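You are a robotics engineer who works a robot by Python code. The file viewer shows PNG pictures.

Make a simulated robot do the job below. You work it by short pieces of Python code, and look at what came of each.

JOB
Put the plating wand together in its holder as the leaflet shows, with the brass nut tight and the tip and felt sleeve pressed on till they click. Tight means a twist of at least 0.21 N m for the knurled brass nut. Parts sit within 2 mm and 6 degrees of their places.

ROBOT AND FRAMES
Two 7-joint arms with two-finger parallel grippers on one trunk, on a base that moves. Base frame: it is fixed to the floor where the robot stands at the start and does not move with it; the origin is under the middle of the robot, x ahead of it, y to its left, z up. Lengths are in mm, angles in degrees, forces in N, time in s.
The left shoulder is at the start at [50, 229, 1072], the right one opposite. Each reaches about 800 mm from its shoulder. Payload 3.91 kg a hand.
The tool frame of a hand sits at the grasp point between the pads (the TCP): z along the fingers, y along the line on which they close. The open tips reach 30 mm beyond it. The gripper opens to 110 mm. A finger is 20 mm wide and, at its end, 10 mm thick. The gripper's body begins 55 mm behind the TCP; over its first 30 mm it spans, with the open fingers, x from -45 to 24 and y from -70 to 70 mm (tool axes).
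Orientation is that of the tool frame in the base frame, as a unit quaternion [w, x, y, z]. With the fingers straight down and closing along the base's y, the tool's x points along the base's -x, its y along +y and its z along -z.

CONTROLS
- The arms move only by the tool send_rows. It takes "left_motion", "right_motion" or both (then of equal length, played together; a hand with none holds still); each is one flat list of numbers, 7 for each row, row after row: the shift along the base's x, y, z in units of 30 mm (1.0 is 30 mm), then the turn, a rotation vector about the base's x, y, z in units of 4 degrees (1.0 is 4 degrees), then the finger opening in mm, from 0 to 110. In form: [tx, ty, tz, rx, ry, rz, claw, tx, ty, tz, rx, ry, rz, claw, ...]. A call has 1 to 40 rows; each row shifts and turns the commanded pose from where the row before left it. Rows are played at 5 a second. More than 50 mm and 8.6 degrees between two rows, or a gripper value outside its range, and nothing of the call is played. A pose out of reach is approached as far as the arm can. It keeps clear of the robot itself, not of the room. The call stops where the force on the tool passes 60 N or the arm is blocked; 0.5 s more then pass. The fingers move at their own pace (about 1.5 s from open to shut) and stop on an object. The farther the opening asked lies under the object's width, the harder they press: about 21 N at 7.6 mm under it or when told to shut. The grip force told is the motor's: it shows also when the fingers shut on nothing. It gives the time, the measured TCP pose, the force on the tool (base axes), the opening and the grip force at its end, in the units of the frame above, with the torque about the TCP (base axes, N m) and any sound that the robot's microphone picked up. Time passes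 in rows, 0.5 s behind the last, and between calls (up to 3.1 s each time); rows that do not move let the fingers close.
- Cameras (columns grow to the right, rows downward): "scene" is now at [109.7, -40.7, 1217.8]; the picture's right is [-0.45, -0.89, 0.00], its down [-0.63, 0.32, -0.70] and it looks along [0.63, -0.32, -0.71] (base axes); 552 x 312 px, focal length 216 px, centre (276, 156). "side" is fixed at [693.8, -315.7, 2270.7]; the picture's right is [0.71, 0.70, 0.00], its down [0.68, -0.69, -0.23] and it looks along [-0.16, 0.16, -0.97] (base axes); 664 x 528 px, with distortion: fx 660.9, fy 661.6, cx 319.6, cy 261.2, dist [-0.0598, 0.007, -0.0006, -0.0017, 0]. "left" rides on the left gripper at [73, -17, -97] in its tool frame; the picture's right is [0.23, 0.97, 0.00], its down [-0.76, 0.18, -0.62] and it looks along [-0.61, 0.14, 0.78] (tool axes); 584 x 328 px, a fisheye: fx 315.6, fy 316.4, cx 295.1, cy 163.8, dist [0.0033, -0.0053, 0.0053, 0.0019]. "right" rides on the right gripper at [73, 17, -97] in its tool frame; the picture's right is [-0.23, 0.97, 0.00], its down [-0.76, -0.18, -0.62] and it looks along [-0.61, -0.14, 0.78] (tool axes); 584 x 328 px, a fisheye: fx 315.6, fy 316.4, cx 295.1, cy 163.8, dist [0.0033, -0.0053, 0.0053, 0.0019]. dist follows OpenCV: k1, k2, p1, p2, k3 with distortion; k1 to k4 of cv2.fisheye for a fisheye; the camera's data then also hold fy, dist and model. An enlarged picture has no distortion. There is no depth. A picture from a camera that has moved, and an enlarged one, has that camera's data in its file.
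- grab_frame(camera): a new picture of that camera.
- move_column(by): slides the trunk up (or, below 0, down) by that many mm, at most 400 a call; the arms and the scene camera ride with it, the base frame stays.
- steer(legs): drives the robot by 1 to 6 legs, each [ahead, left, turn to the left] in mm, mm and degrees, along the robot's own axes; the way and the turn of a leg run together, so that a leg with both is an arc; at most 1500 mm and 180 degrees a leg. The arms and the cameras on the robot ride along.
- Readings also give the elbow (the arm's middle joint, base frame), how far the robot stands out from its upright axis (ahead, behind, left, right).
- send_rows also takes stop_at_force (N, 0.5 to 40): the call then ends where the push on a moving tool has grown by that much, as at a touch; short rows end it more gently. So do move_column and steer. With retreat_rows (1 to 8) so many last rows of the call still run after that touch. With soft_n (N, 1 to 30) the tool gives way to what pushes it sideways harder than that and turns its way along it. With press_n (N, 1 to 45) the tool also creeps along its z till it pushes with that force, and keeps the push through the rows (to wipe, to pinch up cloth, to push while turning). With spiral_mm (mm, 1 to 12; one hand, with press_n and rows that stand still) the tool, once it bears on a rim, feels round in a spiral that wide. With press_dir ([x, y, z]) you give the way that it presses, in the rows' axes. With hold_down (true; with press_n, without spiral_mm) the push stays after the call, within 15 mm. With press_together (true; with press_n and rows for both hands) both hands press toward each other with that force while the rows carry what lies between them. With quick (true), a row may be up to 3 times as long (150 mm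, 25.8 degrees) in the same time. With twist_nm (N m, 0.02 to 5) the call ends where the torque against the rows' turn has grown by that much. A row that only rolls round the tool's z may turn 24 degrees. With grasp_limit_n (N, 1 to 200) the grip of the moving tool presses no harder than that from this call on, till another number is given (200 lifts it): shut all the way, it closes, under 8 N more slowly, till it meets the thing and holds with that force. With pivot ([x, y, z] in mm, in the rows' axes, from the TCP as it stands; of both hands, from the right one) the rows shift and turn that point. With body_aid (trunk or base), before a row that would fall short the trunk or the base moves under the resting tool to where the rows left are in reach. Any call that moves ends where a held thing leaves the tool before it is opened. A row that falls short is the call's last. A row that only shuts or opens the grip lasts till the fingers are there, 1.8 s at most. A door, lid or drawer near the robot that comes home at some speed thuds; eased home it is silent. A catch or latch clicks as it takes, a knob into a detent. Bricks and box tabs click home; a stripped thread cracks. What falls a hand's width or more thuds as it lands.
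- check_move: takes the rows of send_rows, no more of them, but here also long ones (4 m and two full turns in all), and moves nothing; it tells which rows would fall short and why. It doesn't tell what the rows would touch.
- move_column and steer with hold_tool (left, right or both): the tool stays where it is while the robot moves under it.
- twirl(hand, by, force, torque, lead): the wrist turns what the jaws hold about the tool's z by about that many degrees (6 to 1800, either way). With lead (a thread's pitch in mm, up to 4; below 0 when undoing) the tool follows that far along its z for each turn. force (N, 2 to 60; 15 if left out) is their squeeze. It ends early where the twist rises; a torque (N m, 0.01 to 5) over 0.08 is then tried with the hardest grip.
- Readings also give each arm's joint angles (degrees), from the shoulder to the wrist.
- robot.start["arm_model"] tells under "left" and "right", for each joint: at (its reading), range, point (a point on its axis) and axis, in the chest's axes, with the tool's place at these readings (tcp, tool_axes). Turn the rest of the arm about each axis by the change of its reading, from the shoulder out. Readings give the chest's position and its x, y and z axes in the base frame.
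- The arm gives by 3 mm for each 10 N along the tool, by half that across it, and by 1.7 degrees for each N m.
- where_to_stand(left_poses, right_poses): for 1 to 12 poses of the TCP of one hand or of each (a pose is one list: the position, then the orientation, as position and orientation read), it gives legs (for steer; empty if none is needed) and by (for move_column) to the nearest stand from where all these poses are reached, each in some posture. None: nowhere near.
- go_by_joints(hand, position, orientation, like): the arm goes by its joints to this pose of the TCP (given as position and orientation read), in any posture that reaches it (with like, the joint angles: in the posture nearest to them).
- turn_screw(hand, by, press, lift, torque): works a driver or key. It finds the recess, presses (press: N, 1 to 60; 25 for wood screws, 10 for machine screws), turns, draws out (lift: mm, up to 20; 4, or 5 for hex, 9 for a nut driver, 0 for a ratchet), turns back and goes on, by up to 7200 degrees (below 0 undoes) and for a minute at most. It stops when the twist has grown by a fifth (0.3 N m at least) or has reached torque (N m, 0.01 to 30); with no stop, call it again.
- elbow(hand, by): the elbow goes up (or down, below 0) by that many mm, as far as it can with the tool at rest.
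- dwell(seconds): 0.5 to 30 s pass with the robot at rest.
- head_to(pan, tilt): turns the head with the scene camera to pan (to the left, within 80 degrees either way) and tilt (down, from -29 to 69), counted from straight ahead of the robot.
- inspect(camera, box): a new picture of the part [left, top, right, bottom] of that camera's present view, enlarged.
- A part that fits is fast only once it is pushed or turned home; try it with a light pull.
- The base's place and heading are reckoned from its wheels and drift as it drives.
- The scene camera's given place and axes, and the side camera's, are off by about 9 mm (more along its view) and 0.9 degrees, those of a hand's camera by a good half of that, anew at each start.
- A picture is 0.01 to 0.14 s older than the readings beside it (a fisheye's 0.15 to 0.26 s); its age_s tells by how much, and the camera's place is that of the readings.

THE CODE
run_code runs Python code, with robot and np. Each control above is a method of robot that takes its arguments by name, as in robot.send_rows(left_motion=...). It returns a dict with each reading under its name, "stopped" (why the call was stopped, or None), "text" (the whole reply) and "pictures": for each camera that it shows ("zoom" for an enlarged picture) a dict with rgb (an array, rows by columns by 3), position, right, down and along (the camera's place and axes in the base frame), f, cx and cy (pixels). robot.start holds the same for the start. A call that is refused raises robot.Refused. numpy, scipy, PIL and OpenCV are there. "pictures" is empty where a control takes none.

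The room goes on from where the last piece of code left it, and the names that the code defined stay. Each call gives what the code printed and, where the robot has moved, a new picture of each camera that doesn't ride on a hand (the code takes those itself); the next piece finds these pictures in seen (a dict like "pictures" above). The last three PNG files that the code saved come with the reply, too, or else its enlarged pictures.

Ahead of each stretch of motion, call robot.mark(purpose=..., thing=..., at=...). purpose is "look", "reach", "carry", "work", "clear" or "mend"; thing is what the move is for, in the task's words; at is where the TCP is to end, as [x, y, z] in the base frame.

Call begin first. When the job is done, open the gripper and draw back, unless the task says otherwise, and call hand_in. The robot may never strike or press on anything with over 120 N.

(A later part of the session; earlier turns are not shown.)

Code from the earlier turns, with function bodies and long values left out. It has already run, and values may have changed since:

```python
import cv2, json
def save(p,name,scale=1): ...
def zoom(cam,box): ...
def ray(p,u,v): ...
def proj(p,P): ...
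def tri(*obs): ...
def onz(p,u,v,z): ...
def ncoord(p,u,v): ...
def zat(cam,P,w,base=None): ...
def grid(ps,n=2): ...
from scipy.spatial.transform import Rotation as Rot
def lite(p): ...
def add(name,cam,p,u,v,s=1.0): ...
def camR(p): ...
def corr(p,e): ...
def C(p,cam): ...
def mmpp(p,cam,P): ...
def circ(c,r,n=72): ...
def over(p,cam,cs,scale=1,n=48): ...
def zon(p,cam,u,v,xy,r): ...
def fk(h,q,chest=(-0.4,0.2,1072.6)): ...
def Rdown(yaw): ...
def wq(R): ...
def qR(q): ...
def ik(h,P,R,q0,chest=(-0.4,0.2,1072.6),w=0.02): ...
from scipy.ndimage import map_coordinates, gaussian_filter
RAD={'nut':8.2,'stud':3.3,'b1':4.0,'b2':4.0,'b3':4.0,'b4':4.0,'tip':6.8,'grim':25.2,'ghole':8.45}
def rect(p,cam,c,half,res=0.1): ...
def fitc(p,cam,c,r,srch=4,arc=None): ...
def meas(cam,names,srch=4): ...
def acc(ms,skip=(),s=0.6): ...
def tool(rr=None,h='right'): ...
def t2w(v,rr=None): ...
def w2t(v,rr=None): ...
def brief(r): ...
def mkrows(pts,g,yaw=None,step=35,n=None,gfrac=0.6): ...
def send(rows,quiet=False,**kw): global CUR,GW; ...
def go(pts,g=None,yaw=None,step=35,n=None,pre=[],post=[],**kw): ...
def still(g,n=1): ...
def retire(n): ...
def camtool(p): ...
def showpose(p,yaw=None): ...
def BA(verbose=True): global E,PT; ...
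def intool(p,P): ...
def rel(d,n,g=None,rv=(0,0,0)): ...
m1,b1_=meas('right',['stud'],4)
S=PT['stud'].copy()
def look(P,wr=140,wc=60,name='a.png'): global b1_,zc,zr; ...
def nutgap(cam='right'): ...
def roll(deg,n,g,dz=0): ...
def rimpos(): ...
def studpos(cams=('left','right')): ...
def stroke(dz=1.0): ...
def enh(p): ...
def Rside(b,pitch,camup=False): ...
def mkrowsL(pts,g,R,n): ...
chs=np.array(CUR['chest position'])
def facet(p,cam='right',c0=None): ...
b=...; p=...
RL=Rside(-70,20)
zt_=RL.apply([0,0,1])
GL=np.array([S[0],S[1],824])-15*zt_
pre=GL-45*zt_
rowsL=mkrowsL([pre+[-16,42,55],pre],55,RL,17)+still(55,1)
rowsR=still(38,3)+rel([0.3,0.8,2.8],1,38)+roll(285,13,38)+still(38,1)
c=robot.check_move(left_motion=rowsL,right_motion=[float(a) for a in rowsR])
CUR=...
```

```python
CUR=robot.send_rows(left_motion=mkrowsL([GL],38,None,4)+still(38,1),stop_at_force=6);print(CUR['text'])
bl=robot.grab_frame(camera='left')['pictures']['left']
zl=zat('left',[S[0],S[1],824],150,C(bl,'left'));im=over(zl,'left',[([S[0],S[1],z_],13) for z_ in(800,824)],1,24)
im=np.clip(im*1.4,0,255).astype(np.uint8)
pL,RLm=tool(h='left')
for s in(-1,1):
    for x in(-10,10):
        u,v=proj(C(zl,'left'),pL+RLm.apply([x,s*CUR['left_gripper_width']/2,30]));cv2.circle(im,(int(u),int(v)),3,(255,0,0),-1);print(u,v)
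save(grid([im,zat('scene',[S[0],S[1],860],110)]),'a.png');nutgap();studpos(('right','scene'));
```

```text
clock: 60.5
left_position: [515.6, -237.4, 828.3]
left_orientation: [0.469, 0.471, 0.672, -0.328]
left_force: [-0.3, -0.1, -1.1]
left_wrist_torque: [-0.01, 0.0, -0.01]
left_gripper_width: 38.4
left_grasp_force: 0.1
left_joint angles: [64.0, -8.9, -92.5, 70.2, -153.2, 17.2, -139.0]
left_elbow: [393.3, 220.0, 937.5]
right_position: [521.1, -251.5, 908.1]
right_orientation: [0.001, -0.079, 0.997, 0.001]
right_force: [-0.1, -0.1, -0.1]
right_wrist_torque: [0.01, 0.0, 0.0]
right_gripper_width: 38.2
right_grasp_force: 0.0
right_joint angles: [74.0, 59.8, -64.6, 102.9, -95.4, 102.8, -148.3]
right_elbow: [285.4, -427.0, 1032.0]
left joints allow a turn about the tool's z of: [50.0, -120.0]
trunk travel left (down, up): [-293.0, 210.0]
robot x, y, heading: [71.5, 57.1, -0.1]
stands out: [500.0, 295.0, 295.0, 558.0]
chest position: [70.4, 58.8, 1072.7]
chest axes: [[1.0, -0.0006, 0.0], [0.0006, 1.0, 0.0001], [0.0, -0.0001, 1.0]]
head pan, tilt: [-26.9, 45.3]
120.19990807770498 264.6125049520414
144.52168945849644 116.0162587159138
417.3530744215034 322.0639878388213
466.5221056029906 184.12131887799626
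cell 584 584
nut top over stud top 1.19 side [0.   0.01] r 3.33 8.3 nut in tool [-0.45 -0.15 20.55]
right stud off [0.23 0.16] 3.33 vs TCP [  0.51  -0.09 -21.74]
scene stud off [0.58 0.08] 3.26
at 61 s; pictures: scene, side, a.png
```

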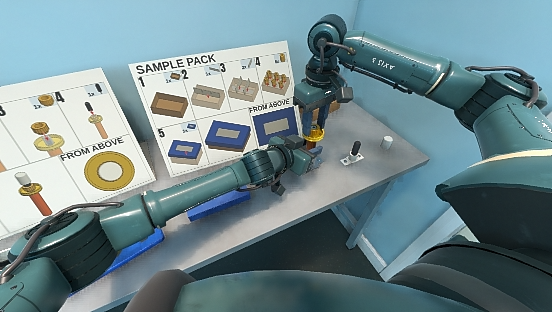

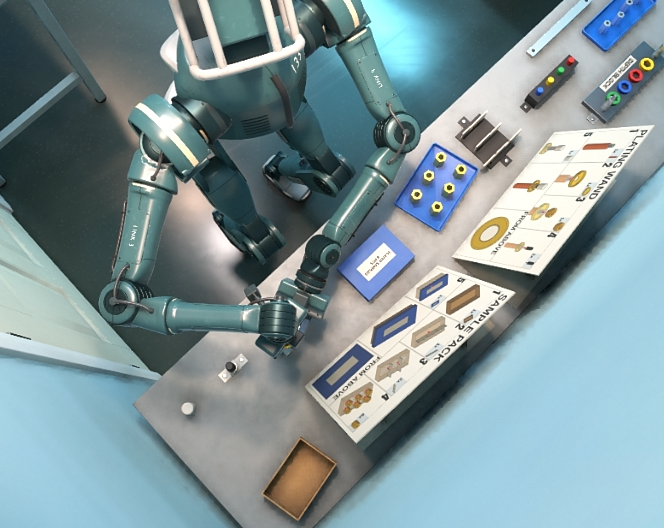

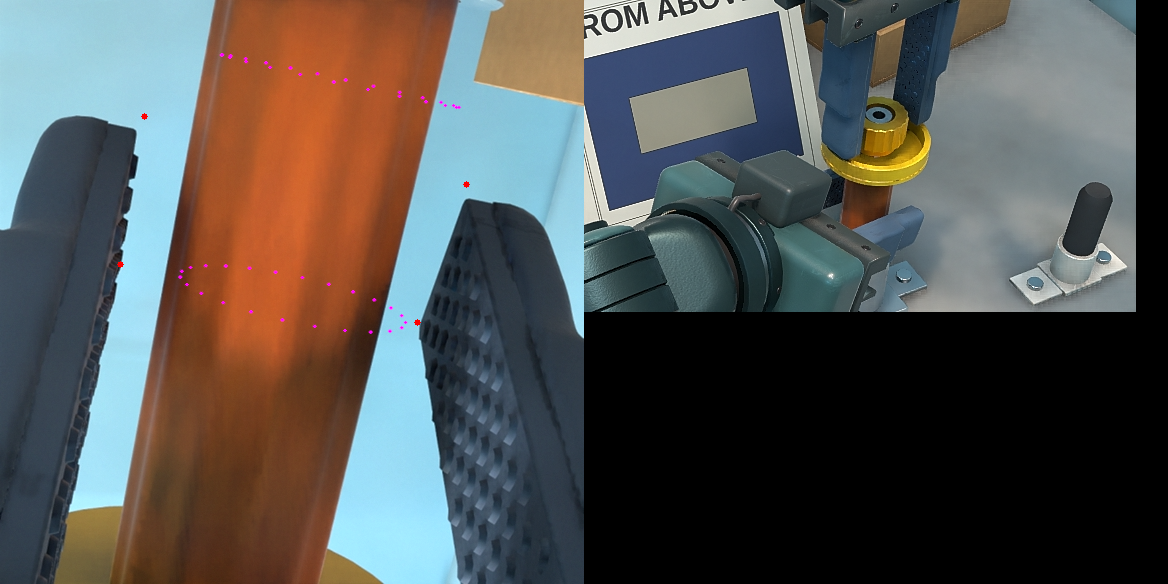

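```python
robot.mark(purpose='work',thing='brass nut',at=[float(S[0]),float(S[1]),906.])
dl=RL.apply([0,-0.9,0])
CUR=robot.send_rows(left_motion=[float(a) for a in rel(dl,1,32)+still(0,1)],right_motion=[float(a) for a in rel([0.3,0,0.3],1,34)+still(0,1)],grasp_limit_n=200);GW=0
def both(): print(CUR['stopped'],{k:CUR[k] for k in CUR if any(s in k for s in('clock','position','force','torque','width','sound','heard')) })
both();studpos(('scene',));nutgap()
send(roll(-285,14,0),press_n=3,twist_nm=0.15);both()
nutgap();look(S)
b=robot.grab_frame(camera='right')['pictures']['right'];p=zat('right',S,70,C(b,'right'));print('now',facet(p))
```

```text
None {'clock': 61.5, 'left_position': [515.3, -237.7, 829.7], 'left_force': [0.6, -1.2, 0.5], 'left_wrist_torque': [0.0, 0.02, 0.02], 'left_gripper_width': 25.3, 'left_grasp_force': 20.6, 'right_position': [521.9, -253.1, 908.9], 'right_force': [-0.9, -0.3, -0.8], 'right_wrist_torque': [0.03, 0.06, -0.01], 'right_gripper_width': 28.7, 'right_grasp_force': 20.9, 'chest position': [70.4, 58.9, 1072.7]}
scene stud off [ 1.13 -0.6 ] 3.25  
nut top over stud top 1.15 side [0.   0.01] r 3.29 8.21 nut in tool [ 0.27 -0.31 19.67]
clock: 64.8
right_position: [521.2, -253.6, 905.9]
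right_orientation: [0.001, -0.669, 0.744, 0.002]
right_force: [-2.4, -0.3, 2.9]
right_wrist_torque: [-0.01, 0.08, 0.05]
right_gripper_width: 28.6
right_grasp_force: 20.7
right_joint angles: [65.3, 57.1, -53.1, 102.8, -99.6, 108.0, 136.0]
right_elbow: [286.5, -422.3, 1010.9]
right joints allow a turn about the tool's z of: [30.0, -310.0]
chest position: [70.3, 59.0, 1072.7]
None {'clock': 64.8, 'left_position': [515.4, -237.6, 829.7], 'left_force': [2.3, 0.4, 0.0], 'left_wrist_torque': [-0.03, 0.13, -0.02], 'left_gripper_width': 25.4, 'left_grasp_force': 21.6, 'right_position': [521.2, -253.6, 905.9], 'right_force': [-2.4, -0.3, 2.9], 'right_wrist_torque': [-0.01, 0.08, 0.05], 'right_gripper_width': 28.6, 'right_grasp_force': 20.7, 'chest position': [70.3, 59.0, 1072.7]}
nut top over stud top -0.03 side [ 0.01 -0.  ] r 3.31 8.18 nut in tool [-0.17 -0.36 19.92]
camTCP [ 522.9 -252.3  906.9] z axis [-0.0018  0.0034 -1.    ]
cell 792 584
now [(3.33, 20, np.float64(0.0059), np.float64(-2.66)), (6.7, 24, np.float64(0.0103), np.float64(1.0))]
at 65 s; pictures: scene, side, a.png
```

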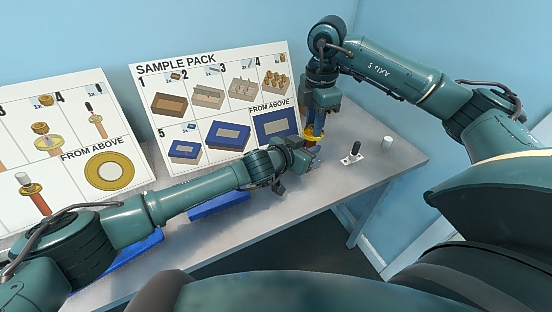

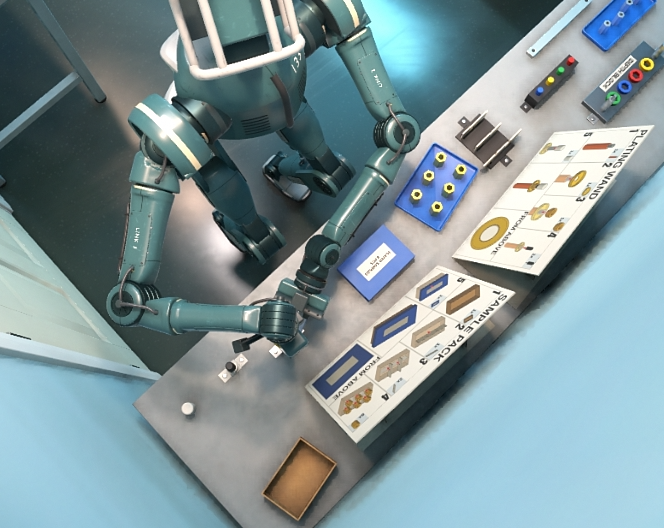

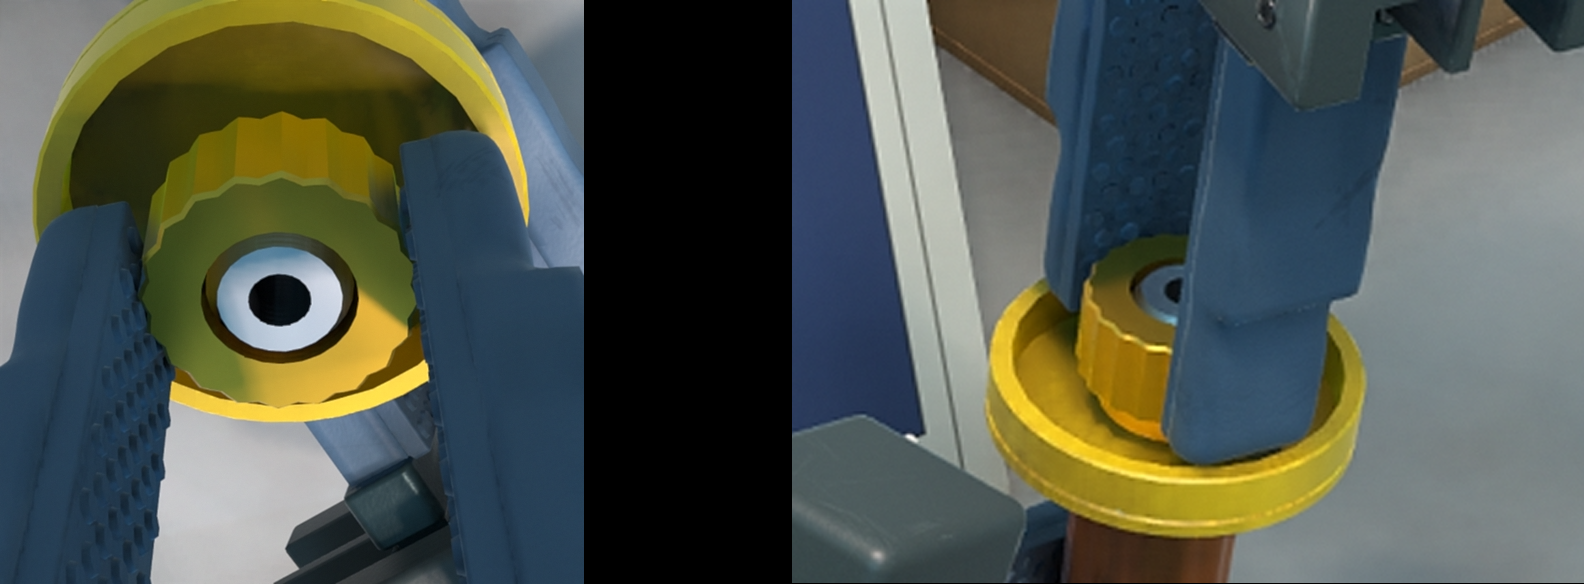

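```python
send(still(38,1)+rel([-0.3,0,2.5],1,38)+roll(285,12,38)+still(0,1),quiet=True);both();nutgap()
send(roll(-120,7,0)+roll(-165,18,0),press_n=3,twist_nm=0.12);both()
nutgap();look(S)
b=robot.grab_frame(camera='right')['pictures']['right'];p=zat('right',S,70,C(b,'right'));print('now',facet(p))
```

```text
None {'clock': 68.8, 'left_position': [515.2, -237.7, 829.7], 'left_force': [0.6, -1.1, 0.4], 'left_wrist_torque': [0.03, 0.02, 0.01], 'left_gripper_width': 25.4, 'left_grasp_force': 21.2, 'right_position': [522.5, -253.1, 907.8], 'right_force': [0.7, 0.6, 0.1], 'right_wrist_torque': [0.02, -0.01, 0.02], 'right_gripper_width': 29.4, 'right_grasp_force': 20.9, 'chest position': [69.9, 59.2, 1072.1]}
nut top over stud top -0.02 side [0. 0.] r 3.29 8.11 nut in tool [ 0.87 -0.24 20.51]
clock: 74.1
right_position: [521.8, -253.0, 907.2]
right_orientation: [0.003, 0.801, -0.598, -0.002]
right_force: [0.3, -0.1, -0.3]
right_wrist_torque: [0.07, 0.03, -0.13]
right_gripper_width: 28.3
right_grasp_force: 20.6
right_joint angles: [65.6, 57.0, -53.3, 102.6, -99.6, 108.3, 113.4]
right_elbow: [292.9, -420.0, 1009.3]
right joints allow a turn about the tool's z of: [60.0, -280.0]
chest position: [69.9, 59.3, 1072.1]
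stopped in row 24 (right hand): the torque grew by the amount asked; the commanded pose is now the measured one
stopped in row 24 (right hand): the torque grew by the amount asked; the commanded pose is now the measured one {'clock': 74.1, 'left_position': [515.4, -237.3, 829.6], 'left_force': [0.3, 0.5, -0.2], 'left_wrist_torque': [0.02, -0.01, 0.15], 'left_gripper_width': 25.4, 'left_grasp_force': 20.9, 'right_position': [521.8, -253.0, 907.2], 'right_force': [0.3, -0.1, -0.3], 'right_wrist_torque': [0.07, 0.03, -0.13], 'right_gripper_width': 28.3, 'right_grasp_force': 20.6, 'chest position': [69.9, 59.3, 1072.1]}
nut top over stud top 6.48 side [2.27 0.16] r 2.93 7.69 nut in tool [ 2.99  0.76 14.67]
camTCP [ 521.8 -251.6  908.2] z axis [-5.8e-03  4.0e-04 -1.0e+00]
cell 792 584
now [(3.33, 20, np.float64(0.0051), np.float64(-0.38)), (6.7, 24, np.float64(0.012), np.float64(3.84))]
at 74 s; pictures: scene, side, a.png
```

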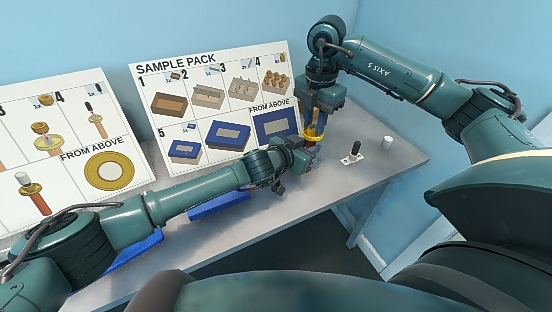

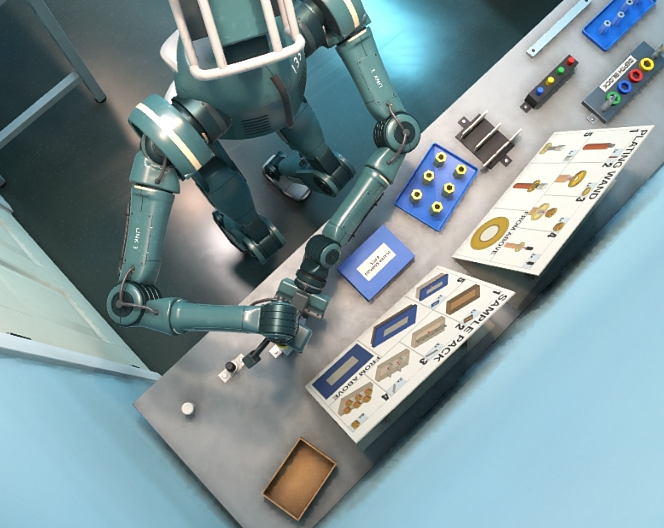

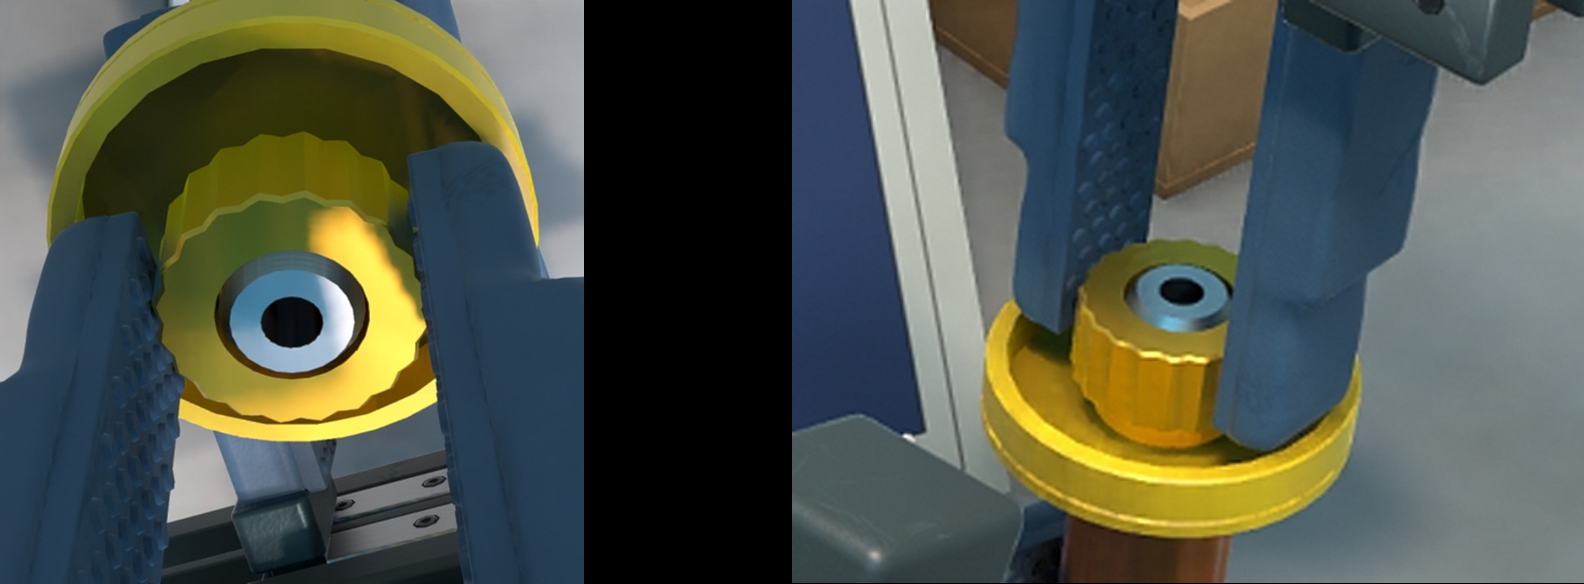

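```python
def fac():
    b=robot.grab_frame(camera='right')['pictures']['right'];p=zat('right',S,70,C(b,'right'));f=facet(p);return [float(a[3]) for a in f]
for k in range(6):
    send(roll(-4,3,0),twist_nm=0.4,quiet=True)
    tq=CUR['right_wrist_torque'][2];tl=CUR['left_wrist_torque'][2]
    print(CUR['right_joint angles'][6],tq,tl,CUR['right_force'],CUR['right_gripper_width'],CUR['left_gripper_width'],fac(),[l for l in CUR['text'].split('\n') if 'sound' in l or 'heard' in l or 'click' in l or 'crack' in l])
    if CUR['stopped'] or abs(tq-tl)/2>0.27: break
```

```text
117.2 0.15 -0.16 [-2.5, 0.6, 2.4] 28.3 25.4 [-4.15, -0.54] []
121.1 0.2 -0.29 [-2.5, 1.6, 1.6] 28.3 25.4 [-4.79, -0.88] []
125.0 0.28 -0.22 [-1.7, 1.1, 0.1] 28.3 25.4 [-0.65, -1.55] []
128.5 0.27 -0.25 [-2.4, -0.3, 0.9] 28.3 25.4 [-10.51, 0.8] []
132.8 0.35 -0.31 [-1.4, 0.2, 0.6] 28.3 25.3 [6.48, 7.1] []
at 78 s; pictures: scene, side, 348_zoom.png, 351_zoom.png, 354_zoom.png
```

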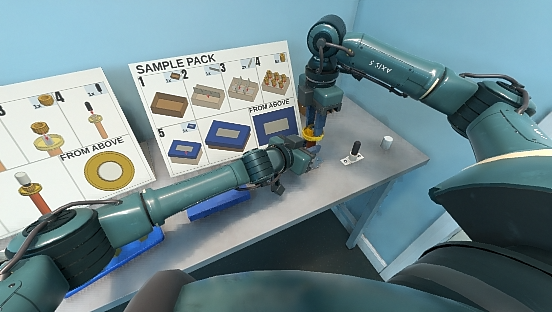

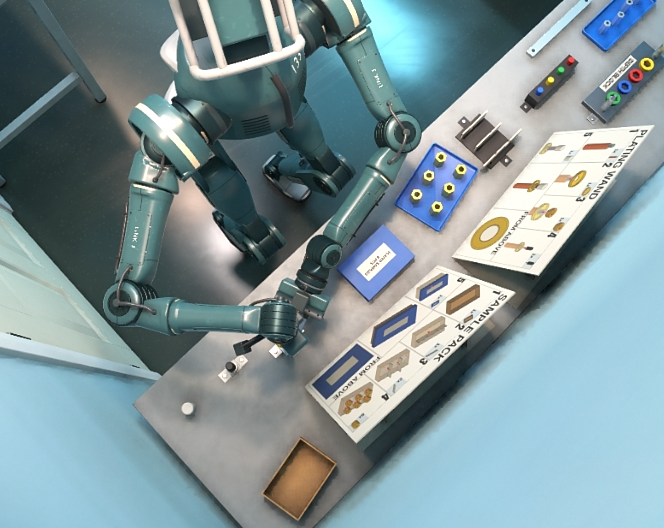

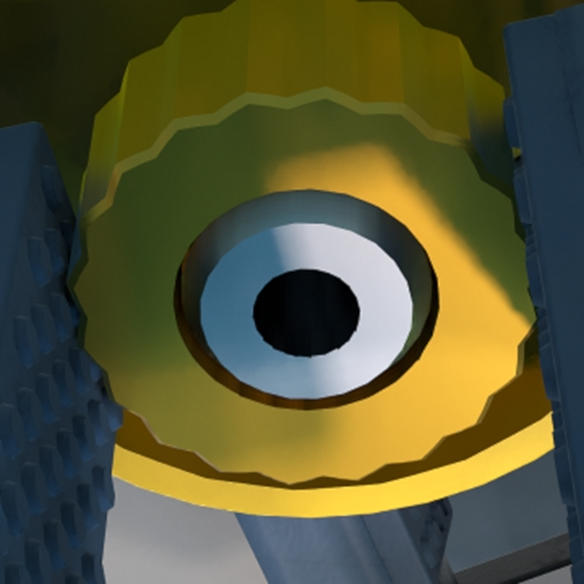

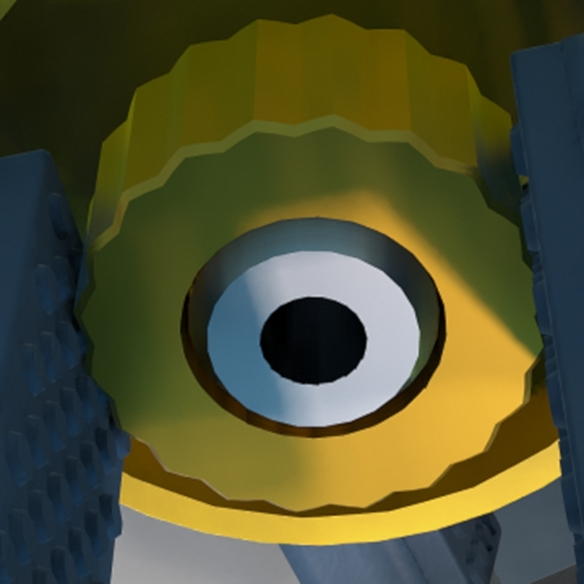

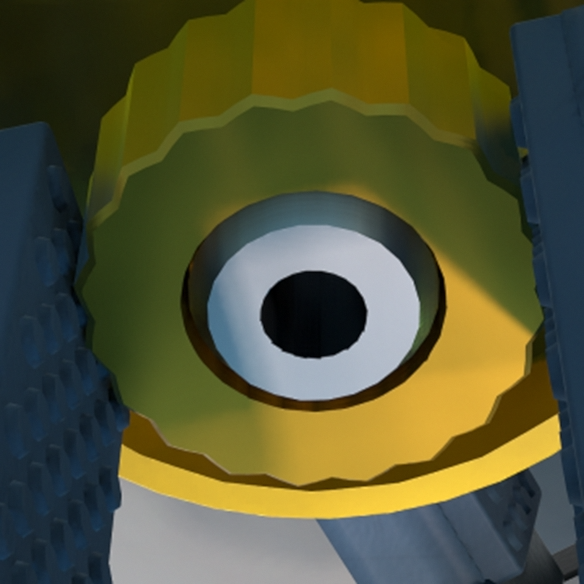

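```python
YT=-210;TP=PT['tip']
robot.mark(purpose='clear',thing='brass nut',at=[522,-253,935])
send(still(38,1)+rel([0,0,28],2,38),quiet=True)
robot.mark(purpose='reach',thing='tip',at=[float(TP[0]),float(TP[1]),820.])
rows=mkrows([[500,-325,925],[TP[0],TP[1],862]],38,YT,step=35)+still(38,1)
c=robot.check_move(right_motion=rows);print(c['text'],len(rows)//7)
if 'every row' in c['text']:
    send(rows);both();RAD['tip']=7.05
    m1,b1_=meas('right',['tip','b3','b4'],4);showpose(b1_,YT);m2,b2_=meas('scene',['stud','tip'],3)
    save(grid([m['im'] for m in m1+m2],5),'a.png');save(b1_,'b.png',2)
```

```text
every row is in reach 12
clock: 82.2
right_position: [479.6, -379.9, 861.9]
right_orientation: [-0.001, 0.966, -0.258, 0.0]
right_force: [0.1, -0.3, 0.2]
right_wrist_torque: [-0.03, 0.01, -0.02]
right_gripper_width: 37.5
right_grasp_force: 0.0
right_joint angles: [65.3, 79.1, -65.5, 101.4, -94.3, 90.8, 51.2]
right_elbow: [192.9, -470.1, 1047.5]
right joints allow a turn about the tool's z of: [120.0, -220.0]
chest position: [69.9, 59.2, 1071.9]
None {'clock': 82.2, 'left_position': [515.3, -237.4, 829.6], 'left_force': [-1.4, -0.6, -0.2], 'left_wrist_torque': [0.0, 0.01, 0.0], 'left_gripper_width': 25.3, 'left_grasp_force': 21.0, 'right_position': [479.6, -379.9, 861.9], 'right_force': [0.1, -0.3, 0.2], 'right_wrist_torque': [-0.03, 0.01, -0.02], 'right_gripper_width': 37.5, 'right_grasp_force': 0.0, 'chest position': [69.9, 59.2, 1071.9]}
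0 right tip [-3.3   0.78] r 7.04
1 right b3 [-3.35  0.75] r 4.18
2 right b4 [-3.3  1.1] r 4.08
camTCP [ 479.2 -379.7  862.9] rot err [ 0.21 -0.04  0.  ]
0 scene stud [1.12 0.43] r 3.3
1 scene tip [ 0.06 -0.16] r 7.01
cell 261 261
at 82 s; pictures: scene, side, a.png, b.png
```

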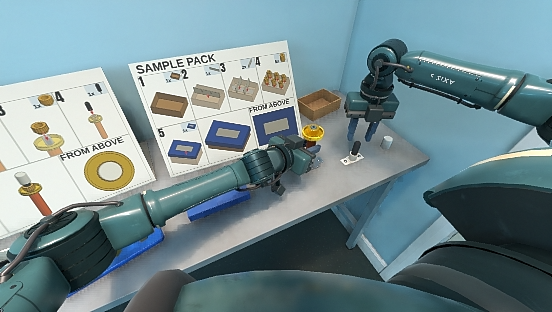

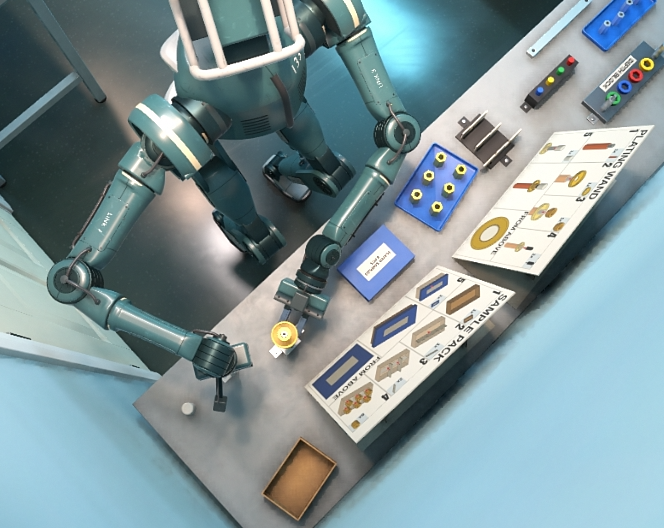

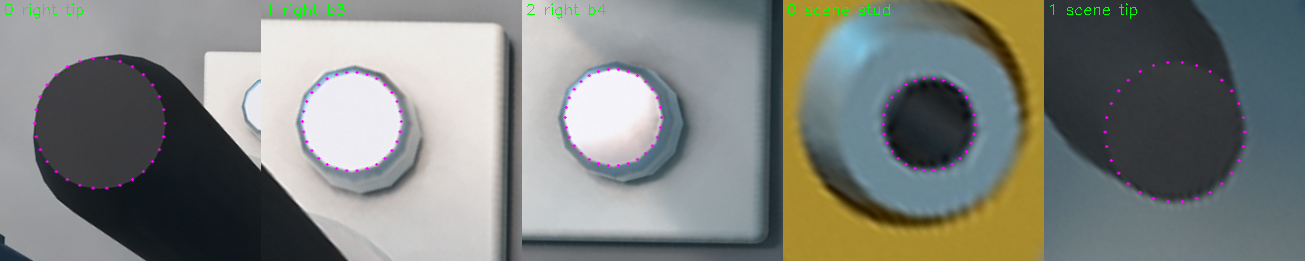

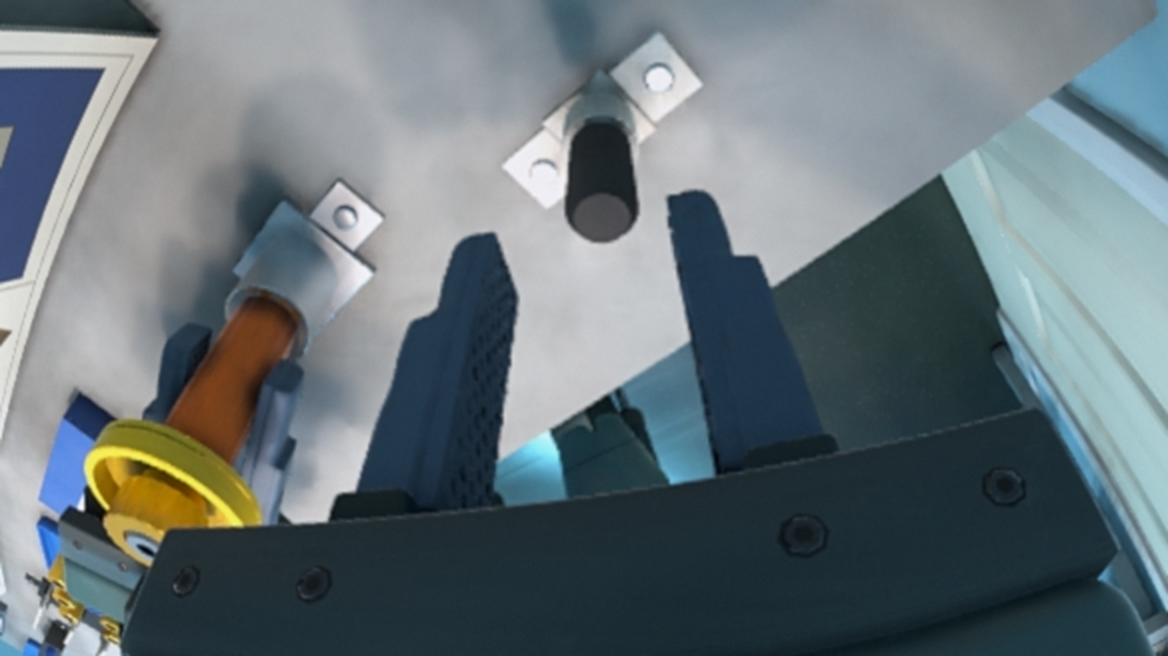

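```python
T,R_=camtool(b1_);tp=onz(C(m1[0]['p'],'right'),*m1[0]['uv'],TP[2]);d=tp-R_.apply([0,-0.35,2.5])-T;print(d)
p0=tool()[0];send(mkrows([p0+[d[0],d[1],-20],p0+d],30,None,n=4)+still(30,1),quiet=True)
m0,b0_=meas('right',['tip','b3','b4'],5);showpose(b0_,YT);e_=intool(b0_,onz(C(m0[0]['p'],'right'),*m0[0]['uv'],TP[2]));print('tip in tool',e_,CUR['right_position'])
look(TP-[0,0,15],150,50)
```

```text
[ -2.81997139  -1.98783296 -42.85287234]
0 right tip [-2.51  1.3 ] r 6.89
1 right b3 [-2.64  1.38] r 4.12
2 right b4 [-2.76  2.47] r 4.02
camTCP [ 475.9 -380.8  819.1] rot err [ 0.31 -0.05  0.01]
tip in tool [ 1.28152935 -0.68000195  1.6385751 ] [476.6, -382.0, 818.1]
camTCP [ 475.9 -380.8  819.1] z axis [ 8.0e-04  5.5e-03 -1.0e+00]
cell 792 584
at 83 s; pictures: scene, side, a.png
```

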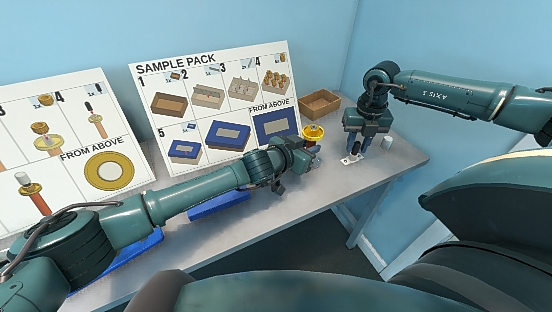

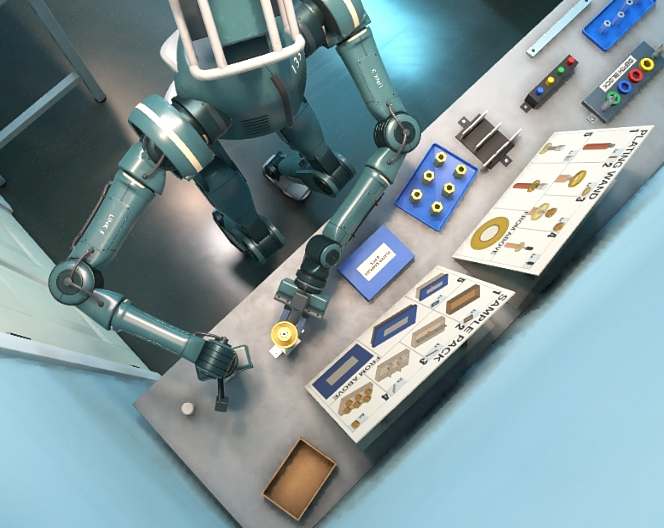

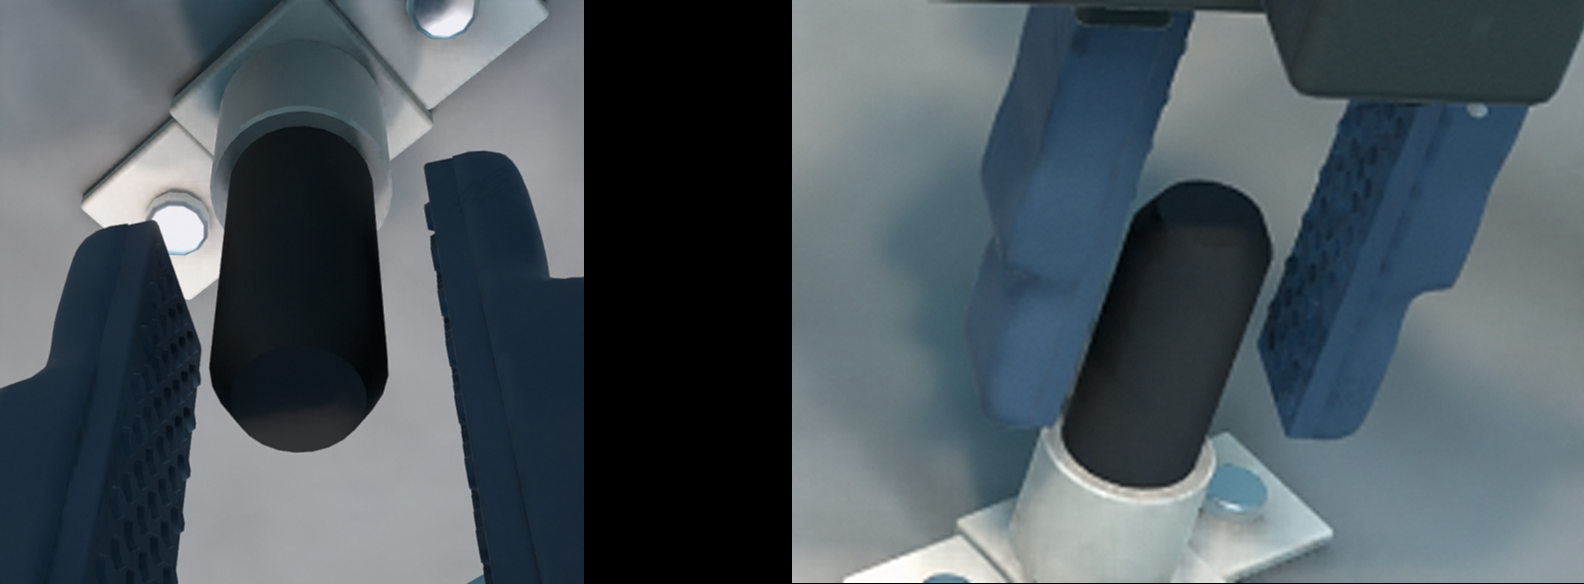

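```python
send(still(0,1));
if 16<CUR['right_gripper_width']<20:
    robot.mark(purpose='carry',thing='tip',at=[float(S[0]),float(S[1]),935.])
    p0=tool()[0];tg=np.array([S[0]-0.8,S[1]+0.6,974])
    rows=rel([0,0,8],1,0)+rel([0,0,14],1,0)+rel([0,0,22],1,0)
    P=[p0+[0,0,44],p0+[1,3,76],p0+[5,15,108],p0+[13,38,136],p0+[24,70,153],p0+[35,102,157],tg+[-2.5,-7,0.5],tg]
    for a,b in zip(P[:-1],P[1:]): rows+=rel(b-a,1,0,(-0.04,0,0))
    rows+=still(0,2)
    c=robot.check_move(right_motion=[float(a) for a in rows]);print(c['text'])
    if 'every row' in c['text']:
        send(rows);look(S+[0,0,35],150,80)
```

```text
clock: 83.9
right_position: [476.8, -382.0, 818.8]
right_orientation: [-0.001, 0.966, -0.258, -0.001]
right_force: [0.2, 0.4, -0.2]
right_mean force: [0.2, -0.4, -0.68]
right_wrist_torque: [-0.02, 0.02, -0.03]
right_gripper_width: 18.0
right_grasp_force: 21.3
right_joint angles: [60.6, 79.0, -67.8, 100.6, -96.4, 84.3, 50.7]
right_elbow: [192.3, -473.1, 1039.2]
right joints allow a turn about the tool's z of: [120.0, -220.0]
chest position: [69.9, 59.2, 1071.9]
every row is in reach
clock: 86.4
right_position: [519.9, -252.2, 972.2]
right_orientation: [0.001, 0.966, -0.26, 0.001]
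right_force: [0.3, -0.1, -0.6]
right_mean force: [-0.21, -0.31, -0.21]
right_wrist_torque: [0.0, 0.03, 0.01]
right_gripper_width: 18.1
right_grasp_force: 20.9
right_joint angles: [87.5, 59.5, -70.1, 101.1, -88.0, 107.7, 71.7]
right_elbow: [293.6, -426.0, 1070.5]
right joints allow a turn about the tool's z of: [100.0, -240.0]
chest position: [69.9, 59.1, 1072.5]
camTCP [ 519.7 -252.1  973.5] z axis [ 1.0e-04 -1.4e-03 -1.0e+00]
cell 792 584
at 86 s; pictures: scene, side, a.png
```

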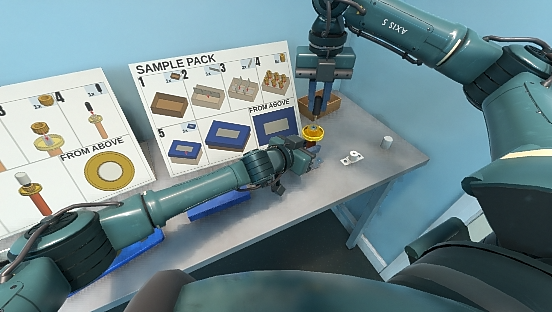

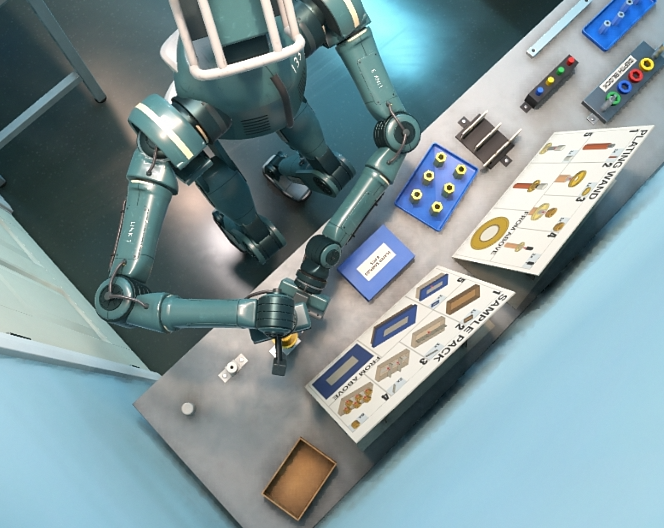

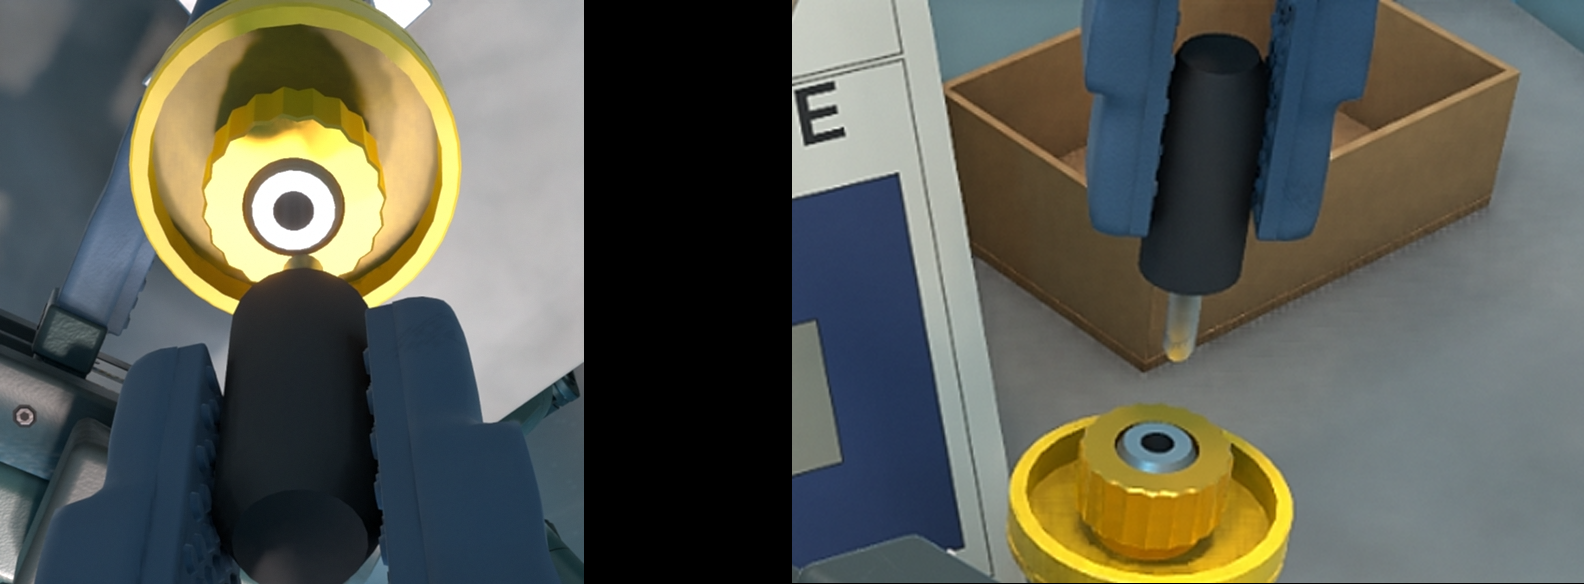

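```python
bs=robot.grab_frame(camera='scene')['pictures']['scene']
def anchored(p,cam,sh):
    q=C(p,cam);q['position']=q['position']+sh;return q
ps=zat('scene',S+[0,0,18],44,C(bs,'scene'));pr=zat('right',S+[0,0,18],60,C(b1_,'right'))
ss,rs_,is_=fitc(ps,'scene',S,3.3,3);sr,rr_,ir=fitc(pr,'right',S,3.3,4);print(ss-S,rs_,sr-S,rr_)
T,R_=camtool(b1_);tt=T+R_.apply([0,-.35,3.3])
pst=zat('scene',tt,36,C(bs,'scene'));prt=zat('right',tt,100,C(b1_,'right'))
ts,r1,i1=fitc(pst,'scene',tt+[2,0,0],7.03,3);tr,r2,i2=fitc(prt,'right',tt,7.03,2);print(ts,r1,tr,r2)
top=tri((anchored(pst,'scene',S-ss),*proj(C(pst,'scene'),ts)),(anchored(prt,'right',S-sr),*proj(C(prt,'right'),tr)));print('top',top,top[0]-S)
save(grid([cv2.resize(ps['rgb'],None,fx=2,fy=2,interpolation=cv2.INTER_CUBIC),pr],2),'a.png');save(grid([is_,ir,i1,i2],4),'b.png')
```

```text
[1.07682875 0.38511859 0.        ] 3.2765278716371453 [-1.32748069  1.6783431   0.        ] 3.3170226518186703
[ 525.130668   -254.58942438  970.22048784] 7.054638071350655 [ 518.44353437 -250.45233902  970.22048784] 7.1954147639395005
top (array([ 521.1, -253. ,  972.2]), [0.3, 0.3]) [-0.71462711 -0.63216117 85.1975118 ]
cell 1104 624
cell 261 261
at 86 s; pictures: b.png
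```

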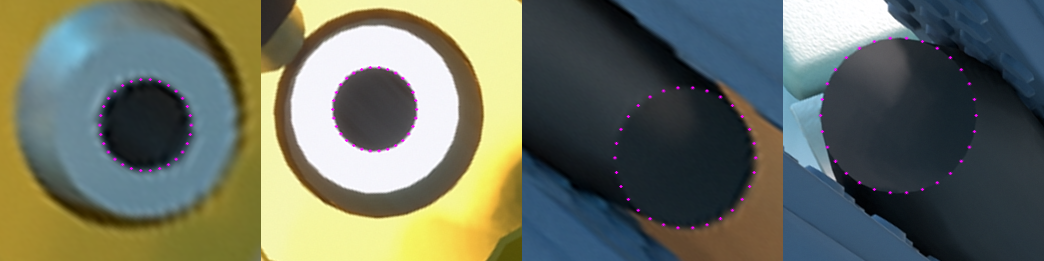

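```python
def over2(p,cam,sh,cs,scale=1,n=24):
    return over(p,cam,[(np.array(c)-sh,r) for c,r in cs],scale,n)
ax=S+[-0.7,-0.63,0]
cs=[(ax+[0,0,41],9.2),(ax+[0,0,25],3.0),(ax+[0,0,22],1.8),(S,3.3)]
save(over2(ps,'scene',S-ss,cs,2),'a.png');save(over2(pr,'right',S-sr,cs,1.3),'b.png')
```

```text
at 86 s; pictures: a.png, b.png
```

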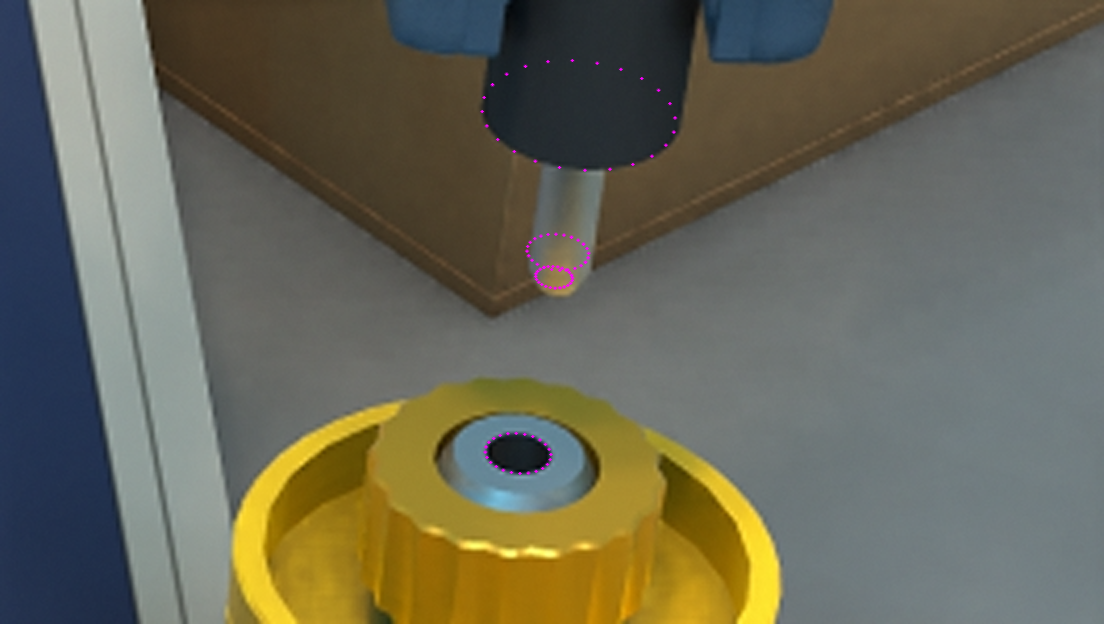

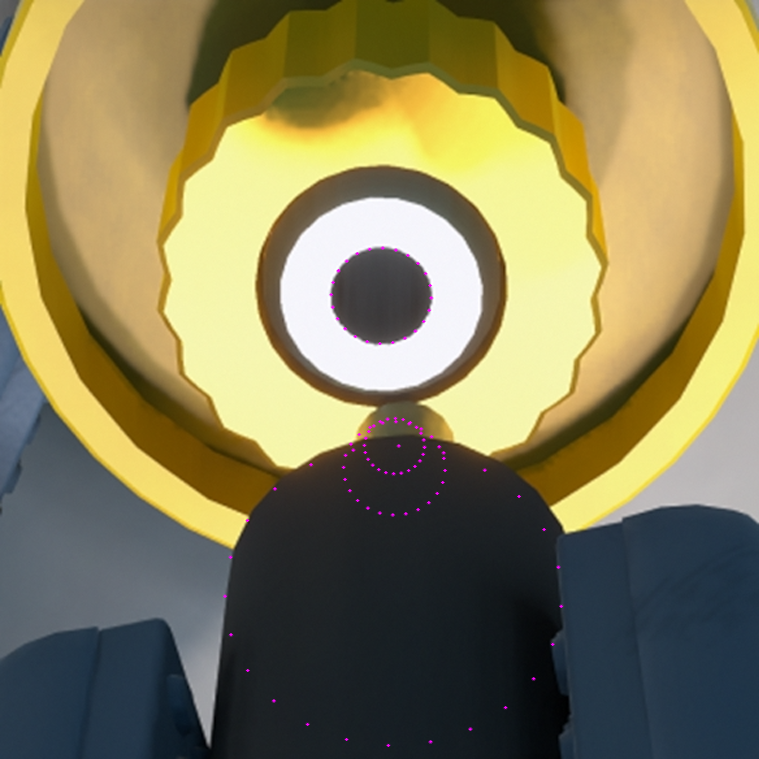

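```python
send(rel([1.0,1.0,-14],2)+rel([0,0,-28],12),stop_at_force=5);both();look(S+[0,0,12],150,50)
```

```text
clock: 89.3
right_position: [522.6, -251.3, 943.3]
right_orientation: [0.001, 0.966, -0.258, -0.001]
right_force: [-2.2, 1.3, -1.8]
right_wrist_torque: [0.09, 0.13, 0.0]
right_gripper_width: 18.1
right_grasp_force: 21.7
right_joint angles: [84.2, 59.9, -71.2, 101.8, -90.0, 104.3, 71.2]
right_elbow: [288.7, -429.6, 1061.3]
right joints allow a turn about the tool's z of: [100.0, -240.0]
chest position: [69.8, 59.2, 1072.5]
stopped in row 11 (right hand): the force on the tool changed by as much as was asked; the commanded pose now lies on the row's line, as far along as the tool got
stopped in row 11 (right hand): the force on the tool changed by as much as was asked; the commanded pose now lies on the row's line, as far along as the tool got {'clock': 89.3, 'left_position': [517.7, -238.3, 830.6], 'left_force': [0.3, 0.0, 0.8], 'left_wrist_torque': [0.07, 0.12, -0.01], 'left_gripper_width': 25.3, 'left_grasp_force': 21.3, 'right_position': [522.6, -251.3, 943.3], 'right_force': [-2.2, 1.3, -1.8], 'right_wrist_torque': [0.09, 0.13, 0.0], 'right_gripper_width': 18.1, 'right_grasp_force': 21.7, 'chest position': [69.8, 59.2, 1072.5]}
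camTCP [ 522.2 -251.3  945. ] z axis [-0.0045 -0.0031 -1.    ]
cell 792 584
at 89 s; pictures: scene, side, a.png
```

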